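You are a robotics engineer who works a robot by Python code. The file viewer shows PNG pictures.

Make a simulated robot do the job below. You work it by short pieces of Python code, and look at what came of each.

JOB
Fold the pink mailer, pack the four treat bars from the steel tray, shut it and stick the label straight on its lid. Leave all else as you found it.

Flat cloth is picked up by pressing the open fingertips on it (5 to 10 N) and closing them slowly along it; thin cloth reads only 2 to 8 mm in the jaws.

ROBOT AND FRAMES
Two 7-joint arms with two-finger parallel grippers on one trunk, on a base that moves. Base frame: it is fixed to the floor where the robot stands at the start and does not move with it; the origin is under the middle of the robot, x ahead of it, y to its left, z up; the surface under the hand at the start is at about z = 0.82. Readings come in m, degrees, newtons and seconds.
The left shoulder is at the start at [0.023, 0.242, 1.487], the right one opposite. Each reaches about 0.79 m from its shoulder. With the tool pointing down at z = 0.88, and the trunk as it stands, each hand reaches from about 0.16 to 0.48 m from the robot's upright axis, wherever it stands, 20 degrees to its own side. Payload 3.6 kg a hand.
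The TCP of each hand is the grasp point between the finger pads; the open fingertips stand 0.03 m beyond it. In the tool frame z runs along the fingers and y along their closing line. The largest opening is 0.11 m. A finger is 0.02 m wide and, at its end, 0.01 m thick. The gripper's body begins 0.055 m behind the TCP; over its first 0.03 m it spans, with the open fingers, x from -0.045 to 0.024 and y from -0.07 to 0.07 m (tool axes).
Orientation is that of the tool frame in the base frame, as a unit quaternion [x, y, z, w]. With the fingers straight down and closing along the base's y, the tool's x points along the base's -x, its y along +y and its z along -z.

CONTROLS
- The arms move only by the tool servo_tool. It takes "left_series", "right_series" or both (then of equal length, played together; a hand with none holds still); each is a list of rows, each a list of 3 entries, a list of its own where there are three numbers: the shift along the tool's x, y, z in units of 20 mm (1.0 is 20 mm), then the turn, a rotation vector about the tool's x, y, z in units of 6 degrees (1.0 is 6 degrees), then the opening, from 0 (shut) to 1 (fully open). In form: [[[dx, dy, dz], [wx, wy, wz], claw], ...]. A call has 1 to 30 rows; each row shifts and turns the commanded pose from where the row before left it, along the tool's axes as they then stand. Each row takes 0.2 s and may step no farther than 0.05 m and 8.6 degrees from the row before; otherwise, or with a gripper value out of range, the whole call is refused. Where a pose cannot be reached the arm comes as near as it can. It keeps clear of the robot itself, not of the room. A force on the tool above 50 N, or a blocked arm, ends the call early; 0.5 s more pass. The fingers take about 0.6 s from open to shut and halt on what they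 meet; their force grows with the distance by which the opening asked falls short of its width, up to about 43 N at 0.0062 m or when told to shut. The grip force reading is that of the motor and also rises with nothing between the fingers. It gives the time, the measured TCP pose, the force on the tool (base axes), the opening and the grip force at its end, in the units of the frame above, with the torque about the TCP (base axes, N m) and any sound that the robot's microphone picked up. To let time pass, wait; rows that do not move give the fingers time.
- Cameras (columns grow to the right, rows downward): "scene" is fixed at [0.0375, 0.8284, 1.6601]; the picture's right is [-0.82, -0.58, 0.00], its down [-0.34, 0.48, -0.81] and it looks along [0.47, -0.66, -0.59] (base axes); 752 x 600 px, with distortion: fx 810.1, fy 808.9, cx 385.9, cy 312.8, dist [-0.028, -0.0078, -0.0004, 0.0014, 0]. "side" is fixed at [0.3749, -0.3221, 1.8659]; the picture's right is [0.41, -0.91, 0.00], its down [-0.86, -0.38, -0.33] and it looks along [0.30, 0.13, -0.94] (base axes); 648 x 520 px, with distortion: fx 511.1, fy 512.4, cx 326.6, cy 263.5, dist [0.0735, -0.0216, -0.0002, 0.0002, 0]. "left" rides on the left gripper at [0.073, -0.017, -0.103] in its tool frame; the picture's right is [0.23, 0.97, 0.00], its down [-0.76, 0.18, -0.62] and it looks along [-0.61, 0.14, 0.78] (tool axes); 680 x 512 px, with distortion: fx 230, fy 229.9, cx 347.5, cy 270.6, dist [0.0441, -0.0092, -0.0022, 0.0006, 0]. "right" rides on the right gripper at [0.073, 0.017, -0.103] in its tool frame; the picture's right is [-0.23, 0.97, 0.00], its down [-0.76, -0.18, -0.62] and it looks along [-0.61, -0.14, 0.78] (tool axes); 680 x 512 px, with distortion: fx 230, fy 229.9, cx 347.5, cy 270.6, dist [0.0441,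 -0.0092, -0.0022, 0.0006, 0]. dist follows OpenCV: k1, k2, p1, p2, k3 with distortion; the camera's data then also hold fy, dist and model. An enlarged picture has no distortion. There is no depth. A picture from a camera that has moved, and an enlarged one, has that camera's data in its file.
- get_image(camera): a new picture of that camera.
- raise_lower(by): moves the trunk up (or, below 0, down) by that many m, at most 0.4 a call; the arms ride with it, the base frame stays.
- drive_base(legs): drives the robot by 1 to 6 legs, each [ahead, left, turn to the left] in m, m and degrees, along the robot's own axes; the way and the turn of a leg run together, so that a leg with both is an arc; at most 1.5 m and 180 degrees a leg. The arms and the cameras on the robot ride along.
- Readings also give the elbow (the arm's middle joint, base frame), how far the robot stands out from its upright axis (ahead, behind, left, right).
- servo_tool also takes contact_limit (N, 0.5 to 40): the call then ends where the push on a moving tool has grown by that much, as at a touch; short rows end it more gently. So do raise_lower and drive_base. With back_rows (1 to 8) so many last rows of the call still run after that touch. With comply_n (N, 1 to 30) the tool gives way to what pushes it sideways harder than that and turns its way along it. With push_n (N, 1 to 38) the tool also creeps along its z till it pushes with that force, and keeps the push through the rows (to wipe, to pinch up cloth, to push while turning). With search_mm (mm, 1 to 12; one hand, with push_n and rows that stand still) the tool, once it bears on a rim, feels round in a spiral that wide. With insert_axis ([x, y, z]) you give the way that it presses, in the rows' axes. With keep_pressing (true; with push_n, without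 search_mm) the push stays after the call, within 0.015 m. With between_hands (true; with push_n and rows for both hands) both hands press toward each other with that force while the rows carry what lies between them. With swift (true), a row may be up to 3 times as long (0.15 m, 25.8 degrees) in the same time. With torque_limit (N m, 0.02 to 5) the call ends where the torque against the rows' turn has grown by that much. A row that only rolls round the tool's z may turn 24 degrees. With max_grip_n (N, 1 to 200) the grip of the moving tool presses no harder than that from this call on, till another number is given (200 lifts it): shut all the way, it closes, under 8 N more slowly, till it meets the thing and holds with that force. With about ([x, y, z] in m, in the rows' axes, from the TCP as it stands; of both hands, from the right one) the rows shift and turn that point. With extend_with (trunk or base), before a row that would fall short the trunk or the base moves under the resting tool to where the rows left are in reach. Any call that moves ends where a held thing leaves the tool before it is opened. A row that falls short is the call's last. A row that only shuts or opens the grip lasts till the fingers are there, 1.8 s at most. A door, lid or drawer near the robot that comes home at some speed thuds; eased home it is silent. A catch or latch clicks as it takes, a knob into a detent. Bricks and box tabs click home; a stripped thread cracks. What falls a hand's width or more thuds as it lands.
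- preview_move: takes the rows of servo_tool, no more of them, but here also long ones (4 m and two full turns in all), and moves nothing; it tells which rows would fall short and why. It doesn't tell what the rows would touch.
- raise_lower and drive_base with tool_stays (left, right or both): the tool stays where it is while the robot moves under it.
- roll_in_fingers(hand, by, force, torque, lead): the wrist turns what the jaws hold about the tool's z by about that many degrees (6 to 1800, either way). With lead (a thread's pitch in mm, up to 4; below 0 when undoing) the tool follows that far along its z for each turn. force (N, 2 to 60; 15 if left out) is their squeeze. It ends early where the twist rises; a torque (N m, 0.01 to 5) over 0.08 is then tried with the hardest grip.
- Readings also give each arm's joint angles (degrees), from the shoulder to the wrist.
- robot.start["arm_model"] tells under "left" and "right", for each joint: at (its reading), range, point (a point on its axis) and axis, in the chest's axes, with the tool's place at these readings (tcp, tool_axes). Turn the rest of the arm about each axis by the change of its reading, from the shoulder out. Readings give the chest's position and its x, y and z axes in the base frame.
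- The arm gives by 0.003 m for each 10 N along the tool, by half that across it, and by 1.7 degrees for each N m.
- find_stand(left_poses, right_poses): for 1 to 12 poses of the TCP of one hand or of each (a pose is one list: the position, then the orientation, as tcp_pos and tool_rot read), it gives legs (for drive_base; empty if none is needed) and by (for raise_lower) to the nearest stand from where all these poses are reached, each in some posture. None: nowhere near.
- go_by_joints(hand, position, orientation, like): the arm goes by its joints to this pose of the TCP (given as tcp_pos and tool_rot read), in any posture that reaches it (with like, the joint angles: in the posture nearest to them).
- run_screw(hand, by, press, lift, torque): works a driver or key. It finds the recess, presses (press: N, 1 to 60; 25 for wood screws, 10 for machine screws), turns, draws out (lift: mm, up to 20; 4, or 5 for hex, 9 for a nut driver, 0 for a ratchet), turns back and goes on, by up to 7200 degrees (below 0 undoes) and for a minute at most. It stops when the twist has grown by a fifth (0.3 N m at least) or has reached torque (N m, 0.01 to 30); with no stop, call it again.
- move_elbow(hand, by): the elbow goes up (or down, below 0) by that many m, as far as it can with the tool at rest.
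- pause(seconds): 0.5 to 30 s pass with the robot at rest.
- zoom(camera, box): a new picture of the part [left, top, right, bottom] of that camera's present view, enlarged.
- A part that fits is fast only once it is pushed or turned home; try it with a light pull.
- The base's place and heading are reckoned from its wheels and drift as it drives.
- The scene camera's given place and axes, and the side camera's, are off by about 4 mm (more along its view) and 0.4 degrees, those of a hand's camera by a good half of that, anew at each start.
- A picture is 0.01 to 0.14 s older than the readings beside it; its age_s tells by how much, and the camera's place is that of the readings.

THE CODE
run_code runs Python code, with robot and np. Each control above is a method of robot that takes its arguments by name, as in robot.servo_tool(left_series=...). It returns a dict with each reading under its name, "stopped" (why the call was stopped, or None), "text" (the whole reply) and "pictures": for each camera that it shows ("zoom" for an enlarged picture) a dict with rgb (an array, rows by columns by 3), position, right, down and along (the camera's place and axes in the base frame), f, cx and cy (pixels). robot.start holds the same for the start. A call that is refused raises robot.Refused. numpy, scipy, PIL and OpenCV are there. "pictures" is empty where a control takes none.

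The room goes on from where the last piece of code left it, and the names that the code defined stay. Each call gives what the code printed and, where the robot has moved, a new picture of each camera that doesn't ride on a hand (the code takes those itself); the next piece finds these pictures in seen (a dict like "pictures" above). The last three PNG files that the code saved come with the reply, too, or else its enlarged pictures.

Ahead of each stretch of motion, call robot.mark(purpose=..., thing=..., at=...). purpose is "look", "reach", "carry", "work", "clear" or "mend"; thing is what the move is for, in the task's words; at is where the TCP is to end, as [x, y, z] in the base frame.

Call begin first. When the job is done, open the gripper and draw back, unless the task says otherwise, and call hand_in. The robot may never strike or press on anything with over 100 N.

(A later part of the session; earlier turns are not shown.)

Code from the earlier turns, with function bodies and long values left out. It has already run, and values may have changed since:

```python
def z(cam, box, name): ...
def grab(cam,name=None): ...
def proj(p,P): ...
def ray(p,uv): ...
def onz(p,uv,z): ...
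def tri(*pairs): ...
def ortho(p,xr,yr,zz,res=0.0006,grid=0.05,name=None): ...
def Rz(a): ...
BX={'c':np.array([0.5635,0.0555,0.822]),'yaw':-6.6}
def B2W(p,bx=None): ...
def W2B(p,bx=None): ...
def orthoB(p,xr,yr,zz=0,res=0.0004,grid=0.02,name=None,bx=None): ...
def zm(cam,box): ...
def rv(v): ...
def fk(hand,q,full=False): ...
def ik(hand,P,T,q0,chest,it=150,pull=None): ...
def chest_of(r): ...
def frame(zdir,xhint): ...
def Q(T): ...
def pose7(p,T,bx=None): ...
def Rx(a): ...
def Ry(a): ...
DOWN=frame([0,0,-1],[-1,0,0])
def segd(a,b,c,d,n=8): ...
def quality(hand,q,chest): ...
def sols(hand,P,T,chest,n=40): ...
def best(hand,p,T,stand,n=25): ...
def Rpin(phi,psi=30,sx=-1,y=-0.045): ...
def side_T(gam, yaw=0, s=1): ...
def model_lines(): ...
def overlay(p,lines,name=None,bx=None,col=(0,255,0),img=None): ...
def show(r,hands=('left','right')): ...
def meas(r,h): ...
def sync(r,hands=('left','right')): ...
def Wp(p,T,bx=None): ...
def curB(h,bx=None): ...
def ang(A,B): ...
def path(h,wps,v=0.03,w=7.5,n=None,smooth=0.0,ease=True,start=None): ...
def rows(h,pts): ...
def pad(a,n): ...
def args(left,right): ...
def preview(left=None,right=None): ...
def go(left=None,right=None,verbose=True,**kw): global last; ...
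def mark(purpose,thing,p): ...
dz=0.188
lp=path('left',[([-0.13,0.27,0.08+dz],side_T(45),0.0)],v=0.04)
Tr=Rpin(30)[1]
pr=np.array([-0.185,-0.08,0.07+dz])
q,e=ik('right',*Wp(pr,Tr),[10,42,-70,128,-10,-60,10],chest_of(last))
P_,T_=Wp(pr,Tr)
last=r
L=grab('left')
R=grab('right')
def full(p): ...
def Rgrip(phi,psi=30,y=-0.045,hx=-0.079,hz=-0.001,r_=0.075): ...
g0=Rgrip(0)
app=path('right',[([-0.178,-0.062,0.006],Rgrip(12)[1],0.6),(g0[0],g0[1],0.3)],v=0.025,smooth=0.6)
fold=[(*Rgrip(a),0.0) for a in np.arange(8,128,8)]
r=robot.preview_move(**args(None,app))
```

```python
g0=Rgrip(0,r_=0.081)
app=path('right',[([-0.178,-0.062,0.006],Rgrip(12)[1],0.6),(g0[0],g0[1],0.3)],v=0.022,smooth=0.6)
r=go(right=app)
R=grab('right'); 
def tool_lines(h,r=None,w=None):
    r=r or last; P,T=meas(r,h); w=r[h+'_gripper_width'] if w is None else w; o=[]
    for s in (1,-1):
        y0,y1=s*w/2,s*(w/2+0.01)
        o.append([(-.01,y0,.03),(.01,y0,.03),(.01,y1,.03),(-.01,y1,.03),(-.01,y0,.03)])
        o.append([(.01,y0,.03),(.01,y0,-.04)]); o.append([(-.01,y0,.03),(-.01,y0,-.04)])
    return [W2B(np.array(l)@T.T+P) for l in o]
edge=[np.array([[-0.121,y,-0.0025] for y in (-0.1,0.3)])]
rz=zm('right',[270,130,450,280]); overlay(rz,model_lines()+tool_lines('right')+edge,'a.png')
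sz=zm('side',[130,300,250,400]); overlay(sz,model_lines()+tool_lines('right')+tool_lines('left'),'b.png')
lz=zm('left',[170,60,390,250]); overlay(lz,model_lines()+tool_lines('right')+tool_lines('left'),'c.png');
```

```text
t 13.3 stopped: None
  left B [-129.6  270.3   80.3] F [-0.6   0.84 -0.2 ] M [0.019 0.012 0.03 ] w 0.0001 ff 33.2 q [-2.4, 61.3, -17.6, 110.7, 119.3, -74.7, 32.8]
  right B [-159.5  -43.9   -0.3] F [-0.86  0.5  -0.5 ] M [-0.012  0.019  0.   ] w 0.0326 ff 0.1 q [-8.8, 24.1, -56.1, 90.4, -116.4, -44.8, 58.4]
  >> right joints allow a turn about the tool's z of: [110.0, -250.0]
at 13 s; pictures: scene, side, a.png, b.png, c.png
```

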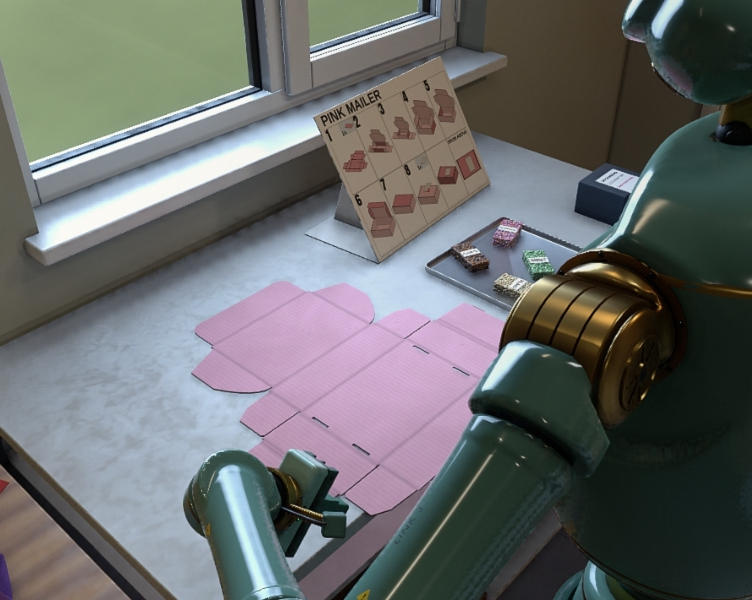

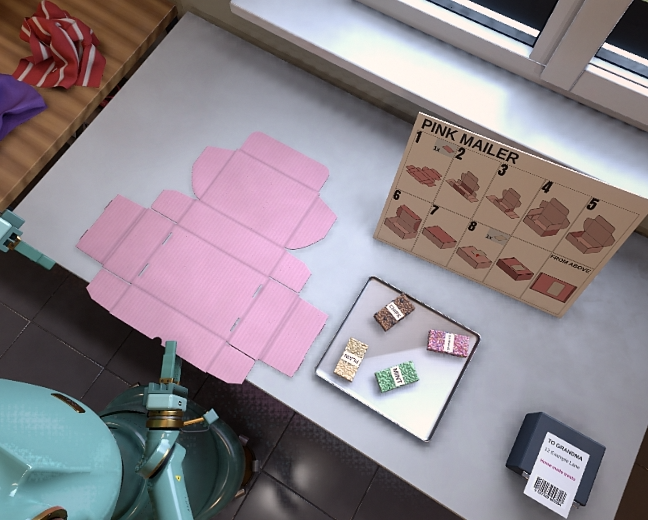

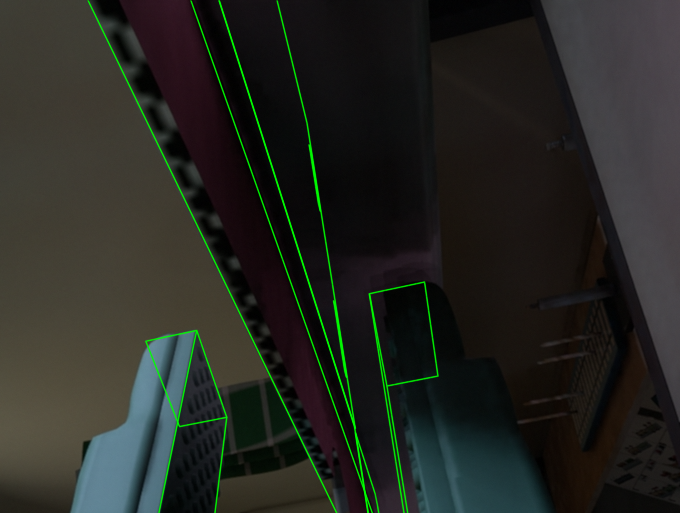

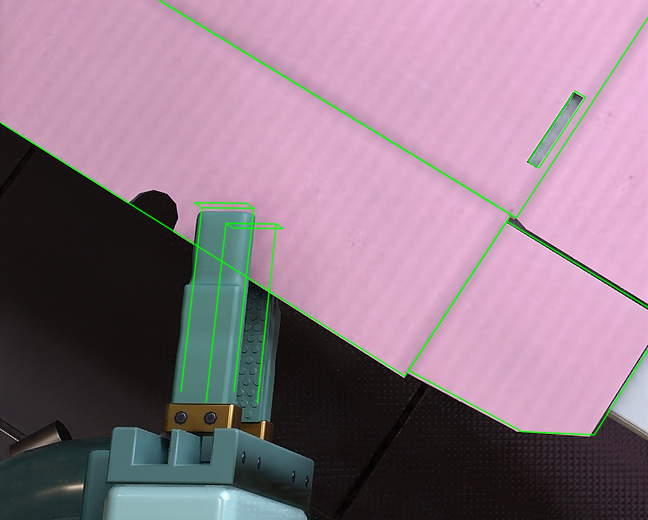

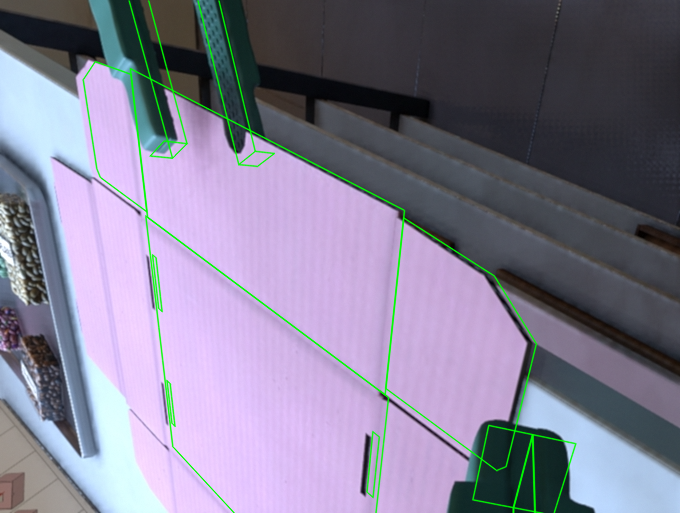

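```python
BX['c']=B2W([0.002,0,0])
r=robot.get_image(camera='right'); print(r.keys())
g0=Rgrip(0,r_=0.076)
r=go(right=[(g0[0],g0[1],0.2),(g0[0],g0[1],0.0),(g0[0],g0[1],0.0),(g0[0],g0[1],0.0),(g0[0],g0[1],0.0)])
print(r['text'])
```

```text
dict_keys(['stopped', 'text', 'taken', 'pictures'])
t 14.7 stopped: None
  left B [-131.9  270.2   80.3] F [0.37 0.24 0.4 ] M [ 0.012 -0.019  0.03 ] w 0.0001 ff 33.4 q [-2.4, 61.2, -17.6, 110.7, 119.3, -74.7, 32.8]
  right B [-155.6  -45.1   -0.8] F [-0.96 -0.41  3.1 ] M [-0.013 -0.062  0.02 ] w 0.0028 ff 42.6 q [-7.9, 23.9, -56.0, 90.0, -116.3, -44.3, 58.5]
  >> right joints allow a turn about the tool's z of: [110.0, -250.0]
t: 14.7
left_tcp_pos: [0.4655, 0.3388, 0.9023]
left_tool_rot: [0.052, 0.922, -0.382, -0.023]
left_force: [0.4, 0.2, 0.4]
left_mean force: [-0.16, -0.23, 0.49]
left_ft_torque: [0.01, -0.02, 0.03]
left_gripper_width: 0.0001
left_finger_force: 33.4
left_joint angles: [-2.4, 61.2, -17.6, 110.7, 119.3, -74.7, 32.8]
left_elbow: [0.2335, 0.6073, 1.1109]
right_tcp_pos: [0.4057, 0.0284, 0.8212]
right_tool_rot: [-0.59, 0.389, -0.389, 0.591]
right_force: [-1.0, -0.3, 3.1]
right_mean force: [-0.69, -0.3, 2.7]
right_ft_torque: [-0.02, -0.06, 0.02]
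right_gripper_width: 0.0028
right_finger_force: 42.6
right_joint angles: [-7.9, 23.9, -56.0, 90.0, -116.3, -44.3, 58.5]
right_elbow: [0.08, -0.2363, 0.9796]
right joints allow a turn about the tool's z of: [110.0, -250.0]
trunk travel left (down, up): [-0.383, 0.38]
robot x, y, heading: [0.1177, 0.1058, -6.9]
stands out: [0.374, 0.321, 0.588, 0.423]
chest position: [0.1473, 0.1041, 1.2701]
chest axes: [[0.9898, -0.116, -0.0832], [0.1164, 0.9932, -0.0001], [0.0827, -0.0096, 0.9965]]
at 15 s; pictures: scene, side
```

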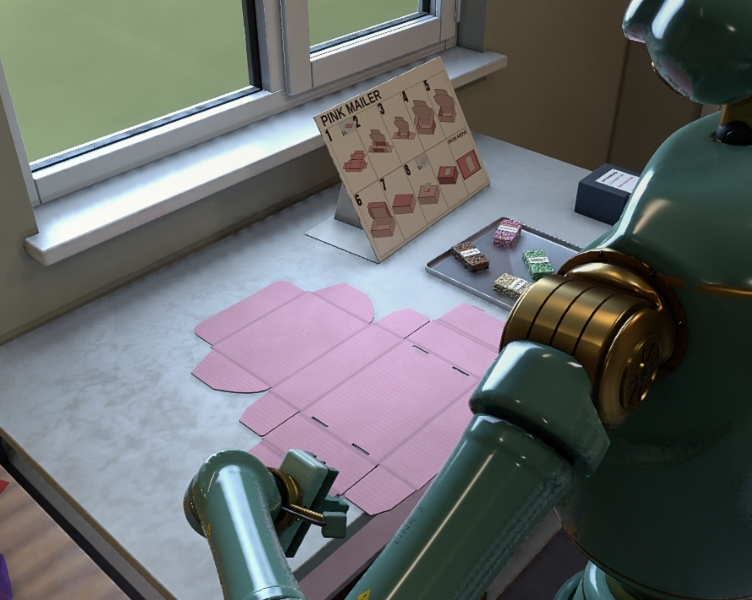

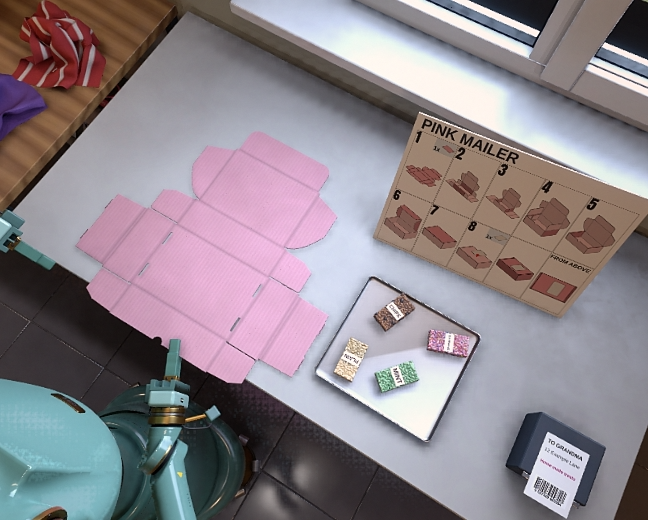

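```python
def wrench(r,h,about):
    F=np.array(r.get(h+'_mean force',r[h+'_force']))@Rz(BX['yaw']); M=np.array(r[h+'_ft_torque'])@Rz(BX['yaw'])
    return F.round(2),(M+np.cross(W2B(r[h+'_tcp_pos'])-np.array(about),F)).round(3)
def sm(x): x=np.clip(x,0,1); return x*x*(3-2*x)
angs=[3,9]+list(np.arange(16,112,7.0))+[112,115]
fold=[(*Rgrip(a,hx=-0.079-0.035*sm((a-45)/70),hz=0.0003+0.002*sm(a/70),r_=0.076),0.0) for a in angs]
fold+= [fold[-1]]*3
preview(right=fold)
mark('work','front wall of the pink mailer',fold[-1][0])
r=go(right=fold); print(wrench(r,'right',[-0.114,-0.045,0]))
L=grab('left','a.png'); R=grab('right','b.png')
```

```text
every row is in reach
t 19.4 stopped: None
  left B [-131.7  270.2   80.2] F [ 0.33 -0.26  0.1 ] M [-0.028 -0.023 -0.01 ] w 0.0001 ff 33.1 q [-2.4, 61.2, -17.6, 110.7, 119.3, -74.7, 32.8]
  right B [-81.5 -44.4  72.3] F [ 0.34 -0.36  0.7 ] M [ 0.243 -0.183  0.03 ] w 0.0025 ff 42.9 q [41.1, 24.5, -55.8, 91.7, 111.9, -102.4, -1.7]
  >> right joints allow a turn about the tool's z of: [220.0, -180.0]
(array([-0.3 ,  0.09,  1.13]), array([ 0.237, -0.242,  0.033]))
at 19 s; pictures: scene, side, a.png, b.png
```

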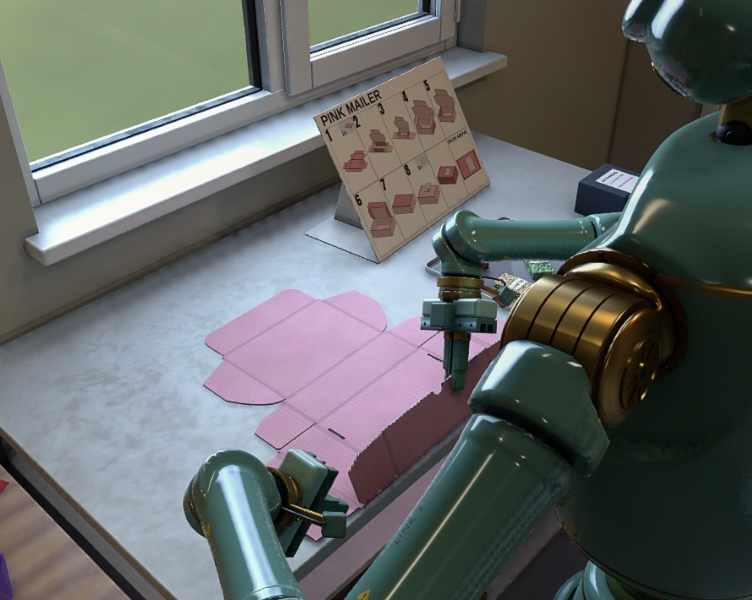

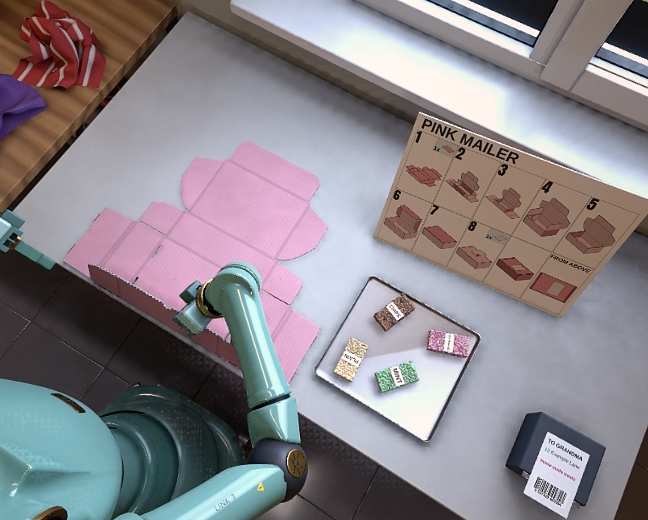

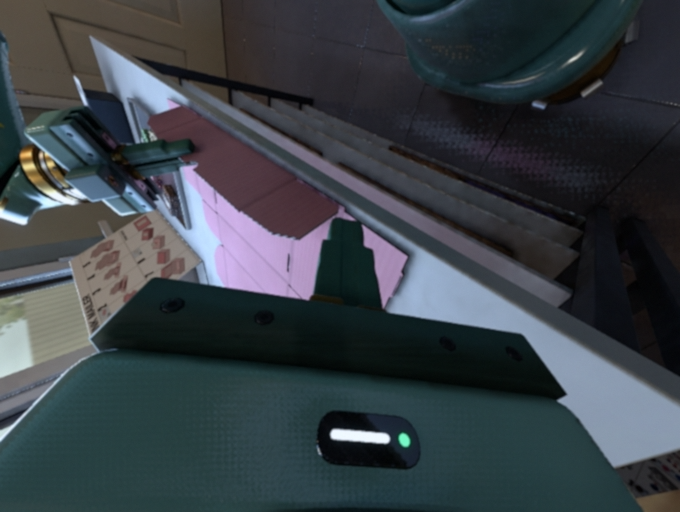

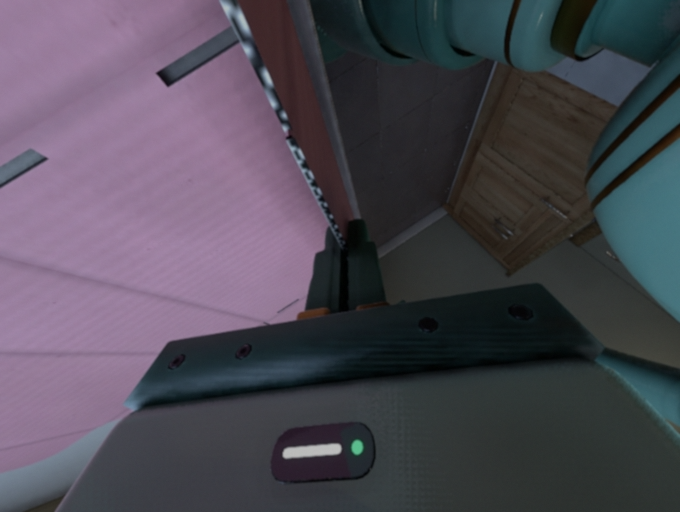

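```python
BX['c']=B2W([-0.035,0,0])
PAN={}
def addp(name,parent,hp,axis,pts): PAN[name]=dict(parent=parent,hp=np.array([hp[0],hp[1],0.])/1000,axis=np.array(axis,float),pts=np.c_[np.array(pts,float),np.zeros(len(pts))]/1000)
addp('base',None,(0,0),(0,1,0),[(-79,-123),(79.5,-123),(79.5,123),(-79,123)])
addp('front','base',(-79,0),(0,1,0),[(-79,-120.5),(-151.5,-120.5),(-151.5,-10),(-144.5,-7),(-141.5,0),(-144.5,7),(-151.5,10),(-151.5,120.5),(-79,120.5)])
addp('back','base',(79.5,0),(0,-1,0),[(79.5,-120.5),(152.5,-120.5),(152.5,120.5),(79.5,120.5)])
addp('lid','back',(152.5,0),(0,-1,0),[(152.5,-112.5),(306.5,-112.5),(306.5,112.5),(152.5,112.5)])
addp('tuck','lid',(306.5,0),(0,-1,0),[(306.5,-107.5),(354,-107.5),(368,-102),(373.5,-88),(373.5,88),(368,102),(354,107.5),(306.5,107.5)])
for s,n in ((1,'L'),(-1,'R')):
    addp('fe'+n,'front',(0,s*120.5),(s,0,0),[(-82,s*120.5),(-82,s*191.5),(-86,s*195.5),(-133,s*195.5),(-146,s*171),(-149,s*120.5)])
    addp('be'+n,'back',(0,s*120.5),(s,0,0),[(82.5,s*120.5),(82.5,s*191.5),(86.5,s*195.5),(134,s*195.5),(146.5,s*171),(150,s*120.5)])
    addp('out'+n,'base',(0,s*123),(s,0,0),[(-80,s*123),(-80,s*196.5),(80.5,s*196.5),(80.5,s*123)])
    addp('top'+n,'out'+n,(0,s*196.5),(s,0,0),[(-76,s*196.5),(-76,s*202.5),(76.5,s*202.5),(76.5,s*196.5)])
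    addp('in'+n,'top'+n,(0,s*202.5),(s,0,0),[(-76,s*202.5),(-73,s*274.5),(-57,s*274.5),(-55,s*278),(-29,s*278),(-27,s*274.5),(27,s*274.5),(29,s*278),(55,s*278),(57,s*274.5),(73.5,s*274.5),(76.5,s*202.5)])
    addp('dust'+n,'lid',(0,s*112.5),(s,0,0),[(155,s*112.5),(156.5,s*122),(162,s*134),(171,s*144.5),(185,s*156),(200,s*166),(220,s*176),(277,s*176),(300,s*112.5)])
A={k:0.0 for k in PAN}
def ptf(name,A):
    p=PAN[name]
    if p['parent'] is None: return A.get('R0',np.eye(3)),A.get('t0',np.zeros(3))
    Rp,tp=ptf(p['parent'],A); Ri=rv(p['axis']*np.radians(A[name]))
    return Rp@Ri,Rp@(p['hp']-Ri@p['hp'])+tp
def onp(name,flat,A):
    R_,t_=ptf(name,A); f=np.array(flat,float)/1000
    if f.shape[-1]==2: f=np.concatenate([f,np.zeros(f.shape[:-1]+(1,))],-1)
    return f@R_.T+t_
def mlines(A,names=None,dz=0.0):
    o=[]
    for k in names or PAN:
        R_,t_=ptf(k,A); P=(PAN[k]['pts']+[0,0,dz])@R_.T+t_; o.append(np.vstack([P,P[:1]]))
    if names is None or 'base' in names:
        for s in (1,-1):
            for t in (1,-1): o.append(onp('base',[(t*25,s*114.5,1),(t*58,s*114.5,1),(t*58,s*119.5,1),(t*25,s*119.5,1),(t*25,s*114.5,1)],A))
    return o
def view(cam,pts,mg=0.02,maxz=6):
    p=seen[cam] if cam in seen else None
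    p=robot.get_image(camera=cam)['pictures'][cam]
    pts=np.array(pts,float); P=np.vstack([pts+d for d in mg*np.vstack([np.eye(3),-np.eye(3)])])
    uv=proj(p,B2W(P)); H,W=p['rgb'].shape[:2]
    lo=np.clip(uv.min(0),0,[W-20,H-20]); hi=np.clip(uv.max(0),lo+20,[W,H])
    return zm(cam,[*lo,*hi])
def Rhold(lean,y,zt,phi=90):  # TCP over the front crease
    T=Ry(phi)@frame([np.cos(np.radians(lean)),np.sin(np.radians(lean)),0],[0,-1,0])
    return np.array([-0.079,y,0])+Ry(phi)@np.array([-zt,0,0]),T
rp=path('right',[(*Rgrip(103,hz=0.002,r_=0.076),0.0),(*Rhold(25,-0.05,0.075,92),0.3),(*Rhold(18,-0.06,0.068,90),0.7)],v=0.02,w=6,ease=False)
preview(right=rp)
mark('reach','front wall of the pink mailer',Rhold(15,-0.065,0.038)[0])
r=go(right=rp)
A['front']=90
overlay(view('scene',[[-0.08,0.2,0.08],[-0.08,-0.12,0],[0.08,0.27,0]]),mlines(A),'a.png')
overlay(view('side',[[-0.08,0.2,0.08],[-0.08,-0.2,0],[0.08,0.27,0]]),mlines(A),'b.png')
overlay(grab('right'),mlines(A),'c.png');
```

```text
every row is in reach
t 21.2 stopped: None
  left B [-96.7 270.2  80.2] F [ 0.23 -0.28  0.  ] M [ 0.    0.   -0.03] w 0.0001 ff 33.3 q [-2.4, 61.3, -17.5, 110.8, 119.4, -74.6, 32.8]
  right B [-78.5 -60.3  67.4] F [ 0.8  -0.81  0.6 ] M [ 0.034 -0.036 -0.01 ] w 0.0771 ff 0.0 q [34.9, 29.5, -60.1, 115.8, 81.3, -103.8, 9.6]
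  >> right joints allow a turn about the tool's z of: [170.0, -180.0]
at 21 s; pictures: scene, side, a.png, b.png, c.png
```

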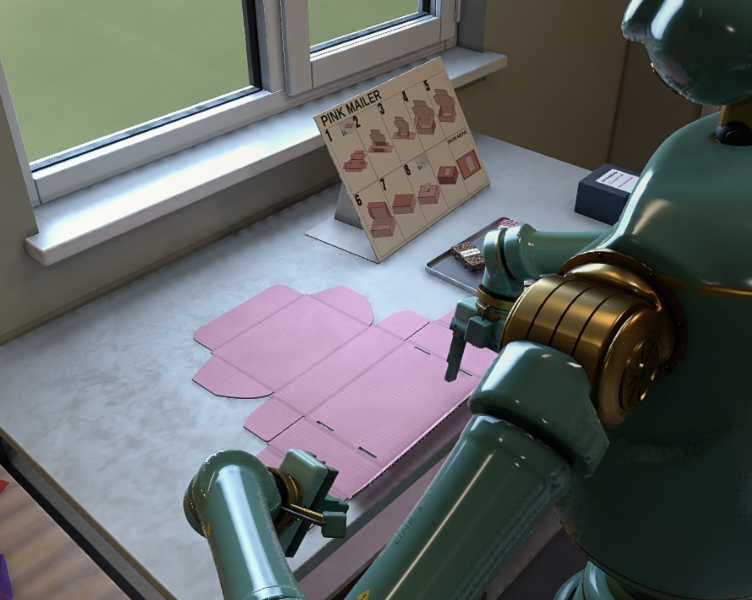

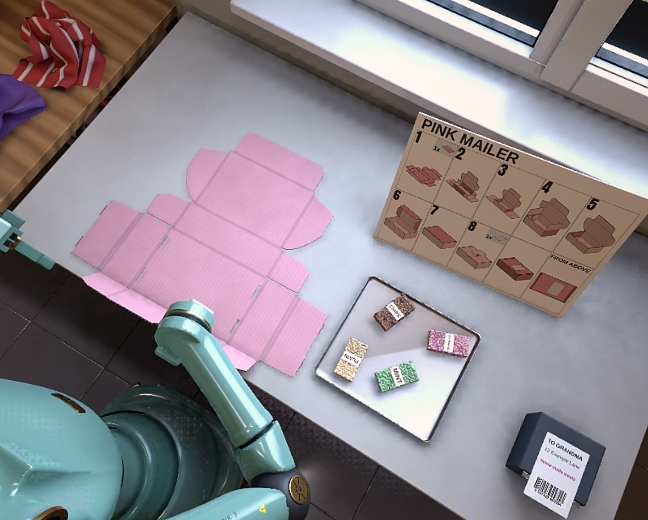

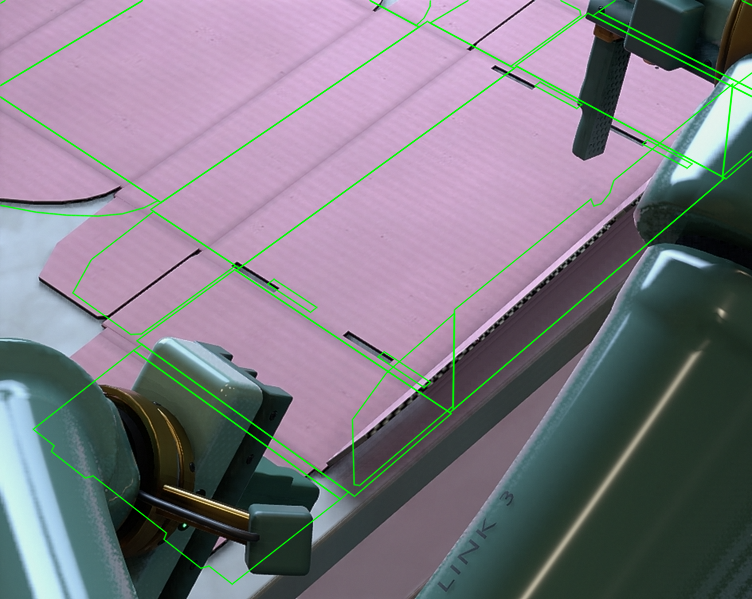

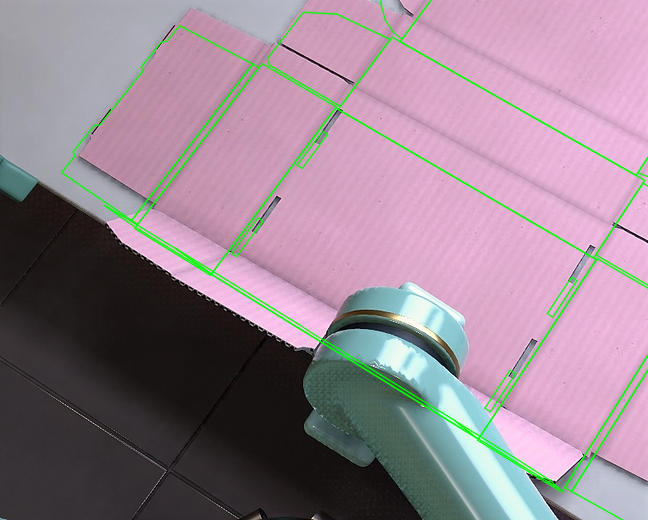

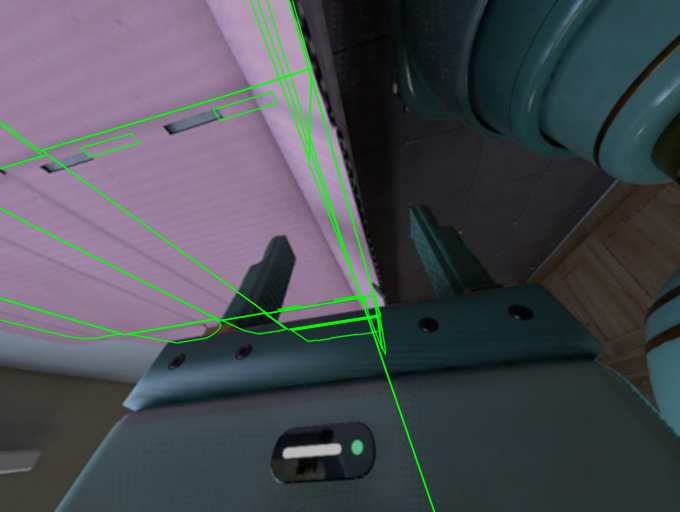

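```python
from scipy.optimize import least_squares
def fit(obs,free,A,bx=None,pose=True,verbose=True):
    bx=dict(bx or BX); A=dict(A)
    def unpack(x):
        b=dict(bx); a=dict(A); k=0
        if pose: b={'c':B2W([x[0],x[1],0],bx),'yaw':bx['yaw']+x[2]*100}; k=3
        for i,f in enumerate(free):
            for g in f.split('='): a[g]=x[k+i]*100
        return b,a
    def res(x):
        b,a=unpack(x); o=[]
        for p,nm,fl,uv in obs:
            X=B2W(onp(nm,fl,a),b); d=(X-p['position'])@p['along']
            o+=list((proj(p,X)-np.array(uv))*d/p['f']*1000)
        return np.array(o)
    x0=([0,0,0] if pose else [])+[A[f.split('=')[0]]/100 for f in free]
    s=least_squares(res,x0); b,a=unpack(s.x)
    if verbose: print('shift',(s.x[:2]*1000).round(1) if pose else None,'yaw',round(b['yaw'],2),{f:round(a[f.split('=')[0]],1) for f in free},'res mm',np.hypot(*res(s.x).reshape(-1,2).T).round(1))
    return b,a
sz=view('side',[[-0.08,0.2,0.08],[-0.08,-0.2,0],[0.08,0.27,0]])
cz=view('scene',[[-0.08,0.2,0.08],[-0.08,-0.12,0],[0.08,0.27,0]])
obs=[(sz,'inL',(73.5,274.5,1.5),(191,8)),(sz,'inL',(-73,274.5,1.5),(79,156)),(sz,'base',(58,-117,1.5),(591,247)),(sz,'base',(-58,-117,1.5),(513,376)),(sz,'base',(-25,117,1.5),(278,197)),(sz,'feL',(-133,195.5,1.5),(106,224)),(sz,'feL',(-146,171,1.5),(121,241)),(sz,'feR',(-133,-195.5,1.5),(556,482))]
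b,a=fit(obs,['front'],A)
overlay(sz,mlines(a,dz=0.0015),'a.png',bx=b); overlay(cz,mlines(a,dz=0.0015),'b.png',bx=b); overlay(grab('right'),mlines(a,dz=0.0015),'c.png',bx=b);
```

```text
shift [25.3 -0.9] yaw -4.91 {'front': np.float64(55.6)} res mm [0.8 1.1 1.8 1.7 0.7 1.1 1.2 1.1]
at 21 s; pictures: a.png, b.png, c.png
```

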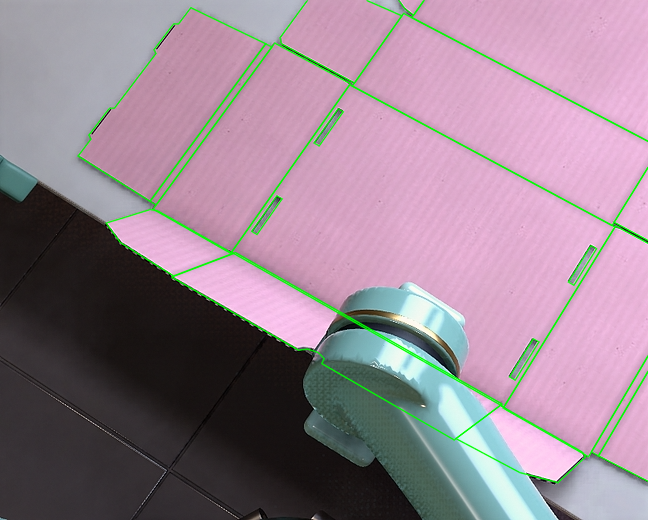

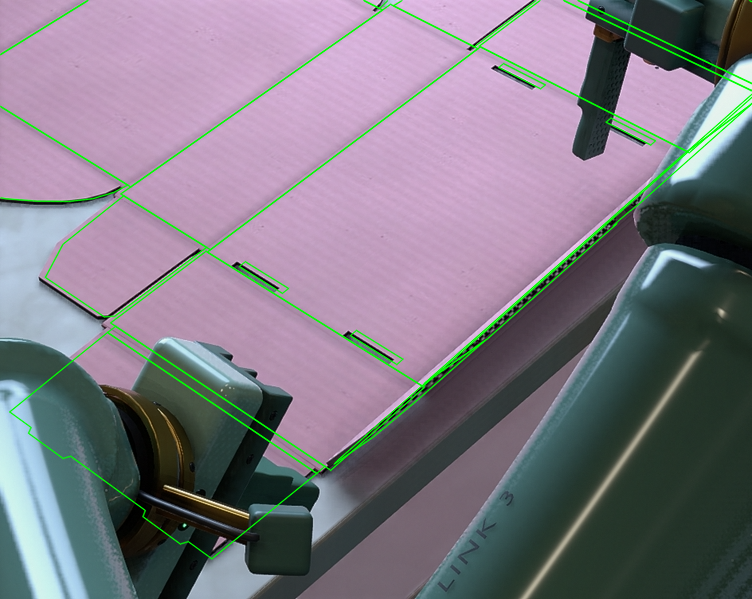

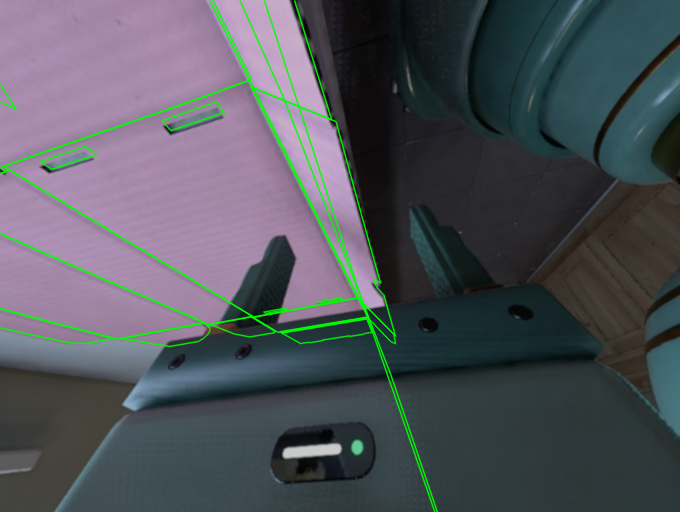

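```python
BX.update(b); BX['c']=B2W([0.002,0,0]); A.update(a)
L=grab('left'); P_,T_=meas(last,'left')
for uv in [(153,279),(523,334),(78,318),(567,395)]:
    o,d=ray(L,uv); o=T_.T@(o-P_); d=T_.T@d
    print(uv,(o+d*(-0.055-o[2])/d[2]).round(4),(o+d*(0.024-o[0])/d[0]).round(4))
def boxpts(lo,hi,st=0.004):
    g=[np.linspace(l,h,max(2,int(np.ceil((h-l)/st))+1)) for l,h in zip(lo,hi)]
    G=np.stack(np.meshgrid(*g,indexing='ij'),-1).reshape(-1,3)
    return G[((np.abs(G-lo)<1e-9)|(np.abs(G-hi)<1e-9)).any(1)]
_cache={}
def gparts(h,w):
    key=(h,round(w,3))
    if key in _cache: return _cache[key]
    o={}
    for s,n in ((1,'f+'),(-1,'f-')):
        a_=np.vstack([boxpts(np.array([-.01,w/2,.01]),np.array([.01,w/2+.01,.03]),.0025),boxpts(np.array([-.011,w/2,-.04]),np.array([.011,w/2+.015,.01])),boxpts(np.array([-.013,w/2,-.055]),np.array([.013,w/2+.017,-.04]))])
        o[n]=a_*[1,s,1]
    o['body']=np.vstack([boxpts(np.array([-.024,-.062,-.105]),np.array([.024,.062,-.055]),.006),boxpts(np.array([-.045,-.03,-.1]),np.array([-.024,.03,-.058]),.006)])
    th=np.linspace(0,2*np.pi,28,endpoint=False)
    o['wrist']=np.array([(.044*np.cos(t),.044*np.sin(t),z_) for t in th for z_ in np.arange(-.235,-.104,.01)])
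    cy=-.017 if h=='left' else .017
    o['cam']=boxpts(np.array([.058,cy-.02,-.135]),np.array([.1,cy+.022,-.092]),.007)
    _cache[key]=o; return o
def poly_dist(P2,V):
    d=np.full(len(P2),1e9); ins=np.zeros(len(P2),bool)
    for a_,b_ in zip(V,np.roll(V,-1,0)):
        e=b_-a_; t=np.clip((P2-a_)@e/(e@e),0,1); d=np.minimum(d,np.linalg.norm(P2-a_-t[:,None]*e,axis=1))
        if abs(e[1])>1e-12: ins^=((a_[1]>P2[:,1])!=(b_[1]>P2[:,1]))&(P2[:,0]<a_[0]+(P2[:,1]-a_[1])*e[0]/e[1])
    return np.where(ins,0,d)
def clear(h,pose,A,lim=0.008,skip=()):
    p,T,c=pose; out={}
    for n,G in gparts(h,c*0.11).items():
        W=G@T.T+p
        zt=W[:,2].min()+0.0015
        if zt<lim: out[n+'/table']=round(zt*1000,1)
        for k in PAN:
            if k in skip: continue
            R_,t_=ptf(k,A); Lc=(W-t_)@R_; m=np.abs(Lc[:,2])<lim+0.002
            if not m.any(): continue
            d=np.hypot(poly_dist(Lc[m,:2],PAN[k]['pts'][:,:2]),np.maximum(np.abs(Lc[m,2])-0.0015,0)).min()
            if d<lim: out[n+'/'+k]=round(d*1000,1)
    return out
def at(pt,tp,T,c=0.0): return (np.array(pt,float)-T@np.array(tp,float),T,c)
TR=frame([0,0,-1],[0,-1,0])
print(curB('right'),curB('left'))
TL0=Ry(-28)@DOWN; CL=[0.01,-0.01,0.03]
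rp=path('right',[([-0.098,-0.058,0.098],Rx(10)@TR,0.7),([-0.045,-0.055,0.098],Rx(3)@TR,0.5),([-0.030,-0.055,0.06],TR,0.45),([-0.030,-0.055,0.036],TR,0.45)],v=0.02,smooth=0.7)
lp=path('left',[([0.02,0.25,0.08],Ry(-12)@side_T(68),0),at([0.22,0.195,0.035],CL,TL0),at([0.228,0.186,0.006],CL,TL0)],v=0.04,smooth=1.0)
n=max(len(rp),len(lp)); print(len(rp),len(lp))
for x in rp: print(clear('right',x,A),end=' ')
print()
for x in lp: print(clear('left',x,A),end=' ')
print(); preview(left=lp,right=rp);
```

```text
(153, 279) [ 0.0237 -0.0575 -0.055 ] [ 0.024  -0.0573 -0.0552]
(523, 334) [ 0.0248  0.0528 -0.055 ] [ 0.024   0.054  -0.0542]
(78, 318) [ 0.0023 -0.0825 -0.055 ] [ 0.024  -0.0628 -0.0691]
(567, 395) [-0.0083  0.0995 -0.055 ] [ 0.024   0.0538 -0.0733]
(array([-0.10795245, -0.05600659,  0.068     ]), array([[-2.80993150e-02, -9.99563440e-01,  9.13002091e-03],
       [-9.50641323e-01,  2.95453683e-02,  3.08882090e-01],
       [-3.09016994e-01, -1.38777878e-16, -9.51056516e-01]]), 0.7) (array([-0.11669144,  0.27438621,  0.081     ]), array([[-0.99960021,  0.01799665, -0.02180688],
       [ 0.02814613,  0.70664749, -0.70700574],
       [ 0.00268604, -0.70733687, -0.70687152]]), 0.0)
9 11
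{} {} {'f+/front': np.float64(6.2)} {} {} {} {} {} {'f+/table': np.float64(7.5), 'f+/base': np.float64(4.5), 'f-/table': np.float64(7.5), 'f-/base': np.float64(4.5)} 
{} {} {} {} {} {} {} {} {} {} {'f+/table': np.float64(7.5), 'f-/table': np.float64(7.5)} 
every row is in reach
at 21 s; pictures: scene, side
```

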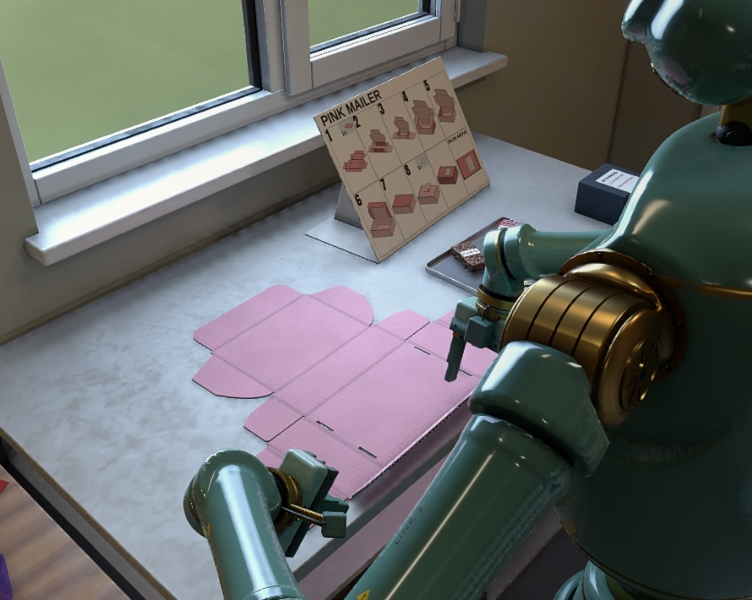

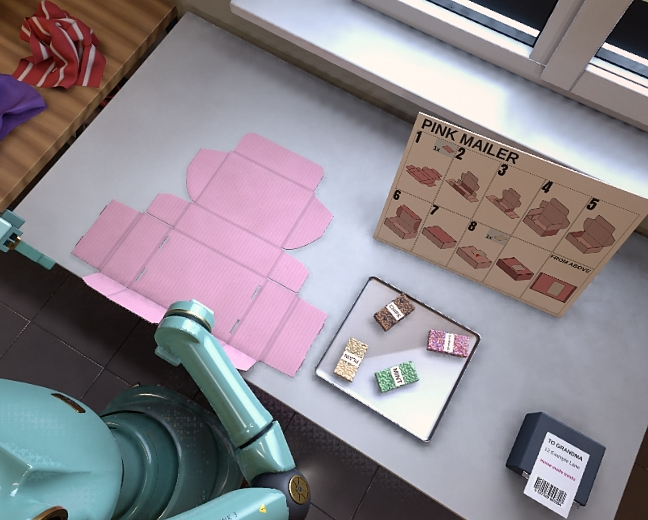

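```python
rp=path('right',[([-0.100,-0.058,0.102],Rx(10)@TR,0.7),([-0.045,-0.055,0.102],Rx(3)@TR,0.5),([-0.030,-0.055,0.06],TR,0.45),([-0.030,-0.055,0.036],TR,0.45)],v=0.02,smooth=0.7,n=11)
mark('reach','base and lid of the pink mailer',lp[-1][0])
r=go(left=lp,right=rp)
mark('work','base of the pink mailer',[-0.03,-0.055,0.0315])
r=go(right=[rp[-1]]*4,push_n=18,keep_pressing=True)
sz=view('side',[[0.15,0.25,0.05],[0.30,0.11,0]]); cz=view('scene',[[0.15,0.22,0.05],[0.30,0.11,0]]); lz=zm('left',[250,150,440,310])
TL=tool_lines('left')+tool_lines('right')
overlay(sz,mlines(A,dz=0.0015)+TL,'a.png'); overlay(cz,mlines(A,dz=0.0015)+TL,'b.png'); overlay(lz,mlines(A,dz=0.0015)+TL,'c.png');
```

```text
t 23.9 stopped: None
  left B [223.2 195.1  37.3] F [-0.61  0.05 -0.2 ] M [ 0.022 -0.018  0.01 ] w 0.0001 ff 33.1 q [54.9, 12.2, -46.8, 46.3, 46.5, -67.3, 46.6]
  right B [-29.1 -54.9  35.8] F [-0.26  0.68  0.4 ] M [ 0.022 -0.028  0.   ] w 0.0494 ff 0.1 q [47.2, 16.4, -67.5, 90.2, 83.0, -114.9, 9.1]
  >> left joints allow a turn about the tool's z of: [230.0, -170.0]
  >> right joints allow a turn about the tool's z of: [180.0, -180.0]
t 24.8 stopped: None
  left B [221.5 195.2  37.9] F [ 0.11  1.11 -0.4 ] M [0.01  0.001 0.   ] w 0.0001 ff 32.9 q [54.8, 12.2, -46.8, 46.3, 46.4, -67.1, 46.6]
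  right B [-28.8 -55.1  30.8] F [-2.18 -2.7  19.7 ] M [-0.152  0.137  0.01 ] w 0.0493 ff 0.0 q [46.8, 16.2, -67.6, 89.4, 82.0, -114.0, 8.1]
  >> right joints allow a turn about the tool's z of: [180.0, -180.0]
at 25 s; pictures: scene, side, a.png, b.png, c.png
```

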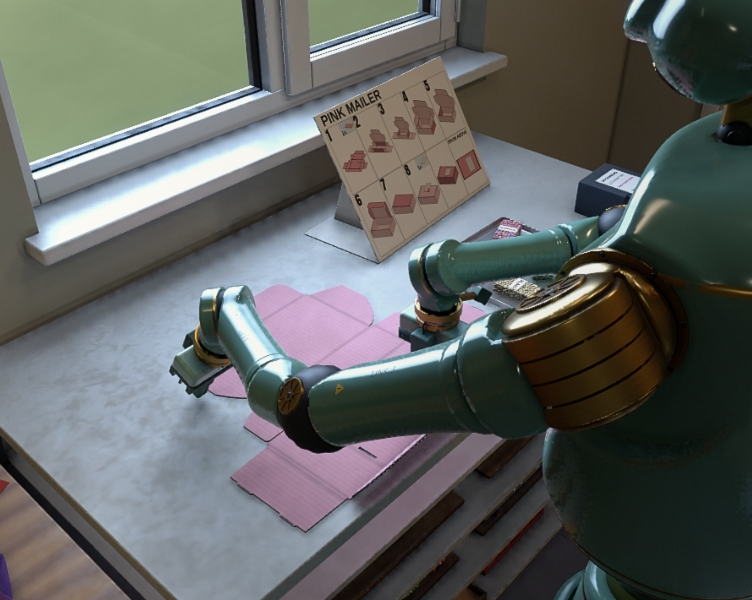

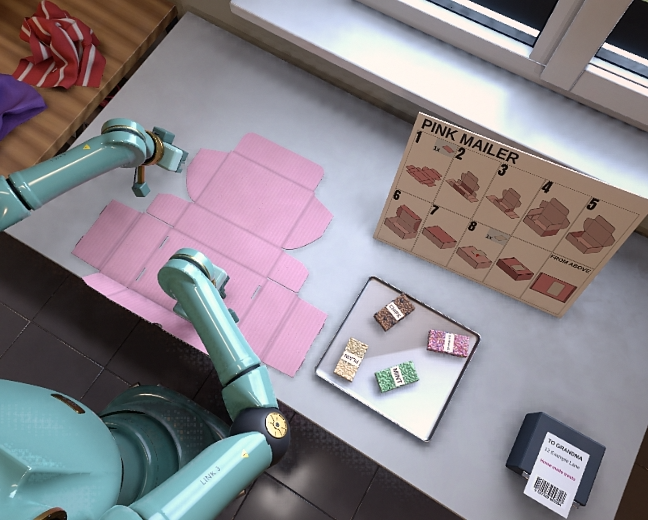

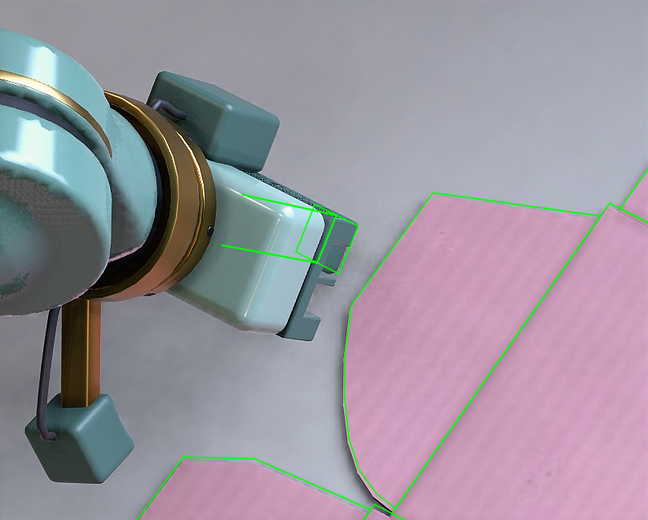

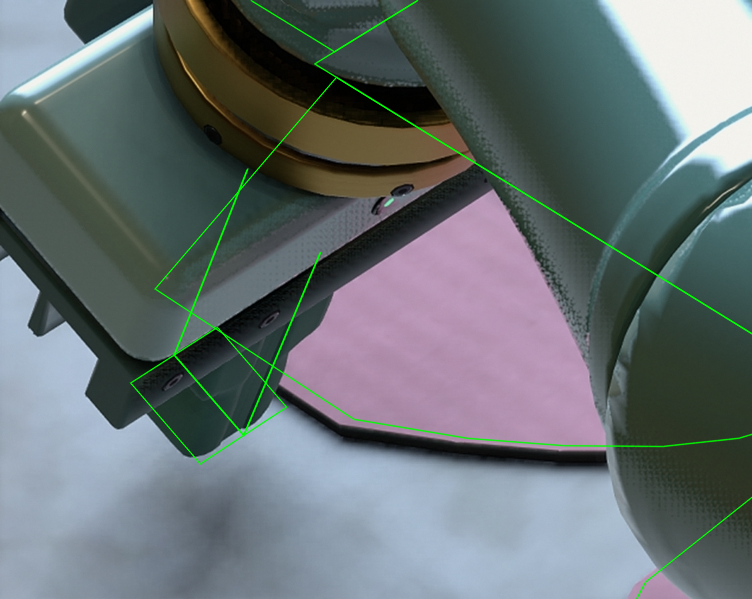

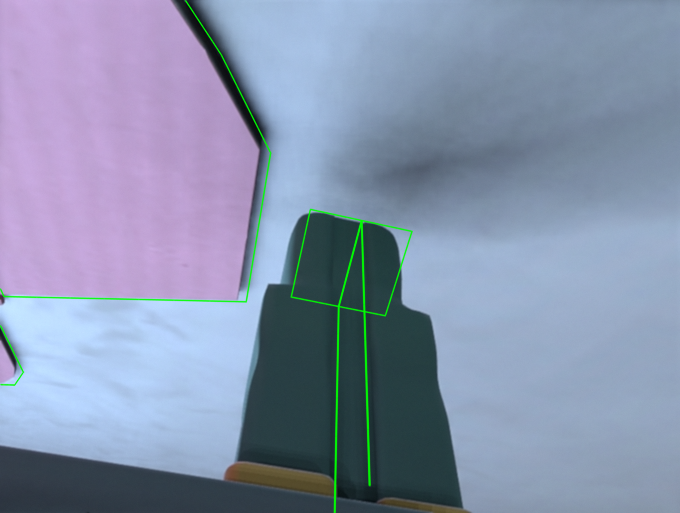

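```python
def tip(r,h,tp):
    P,T=meas(r,h); return (W2B(P+T@np.array(tp))*1000).round(1)
mark('reach','side flap of the lid',at([0.228,0.175,-0.0015],CL,TL0)[0])
pts=[at([0.228,y,z_],CL,TL0) for y,z_ in [(0.184,0.003),(0.182,0.001),(0.181,-0.0003),(0.1805,-0.0011),(0.180,-0.0019),(0.180,-0.0027),(0.180,-0.0035),(0.180,-0.0043),(0.180,-0.005)]]
r=go(left=pts,contact_limit=2.0); print(tip(r,'left',CL))
```

```text
t 27.0 stopped: stopped in row 9 (left hand): the force on the tool changed by as much as was asked; the commanded pose now lies on the row's line, as far along as the tool got
  left B [219.9 190.8  29.3] F [-0.95  0.52  1.  ] M [-0.052  0.026  0.01 ] w 0.0001 ff 32.8 q [54.8, 11.0, -47.2, 44.2, 45.4, -65.3, 46.3]
  right B [-28.7 -55.   30.8] F [-1.86 -5.18 18.6 ] M [-0.141  0.128  0.   ] w 0.0493 ff 0.1 q [46.8, 16.2, -67.6, 89.4, 82.0, -114.0, 8.2]
  >> left joints allow a turn about the tool's z of: [230.0, -170.0]
  >> stopped in row 9 (left hand): the force on the tool changed by as much as was asked; the commanded pose now lies on the row's line, as far along as the tool got
[225.3 180.7  -1.8]
at 27 s; pictures: scene, side
```

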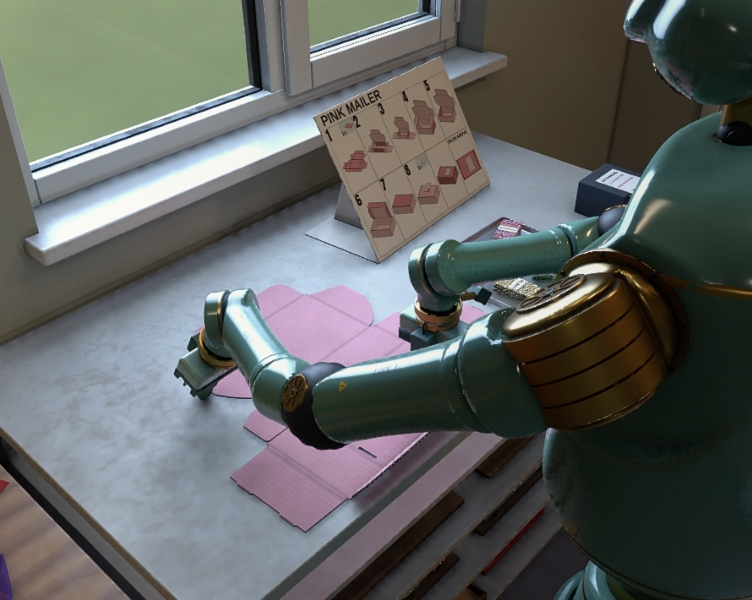

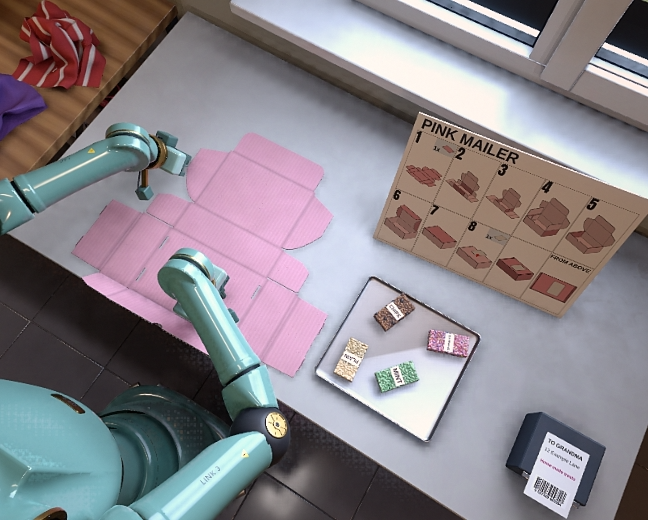

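```python
p0,T0,_=curB('left'); c0=p0+T0@np.array(CL); print(c0, ang(T0,TL0))
pts=[at([0.227,y,c0[2]+0.0002],CL,T0) for y in (0.178,0.176,0.1745,0.1745,0.1745)]
r=go(left=pts); print(tip(r,'left',CL), wrench(r,'left',c0))
lz=zm('left',[250,150,440,310]); overlay(lz,mlines(A,dz=0.0015)+tool_lines('left'),'c.png');
```

```text
[ 0.22530362  0.18073364 -0.00184488] 0.28379387512662674
t 28.1 stopped: None
  left B [223.5 184.8  29.7] F [0.52 2.15 0.  ] M [0.088 0.028 0.   ] w 0.0001 ff 32.9 q [55.6, 9.8, -47.4, 42.2, 45.0, -64.7, 46.0]
  right B [-28.6 -54.9  30.8] F [-2.05 -5.39 18.3 ] M [-0.151  0.118 -0.11 ] w 0.0493 ff 0.0 q [46.8, 16.2, -67.6, 89.4, 82.0, -114.0, 8.3]
  >> left joints allow a turn about the tool's z of: [230.0, -170.0]
[228.9 174.8  -1.5] (array([-0.41,  2.31,  0.12]), array([ 0.015,  0.015, -0.002]))
at 28 s; pictures: scene, side, c.png
```

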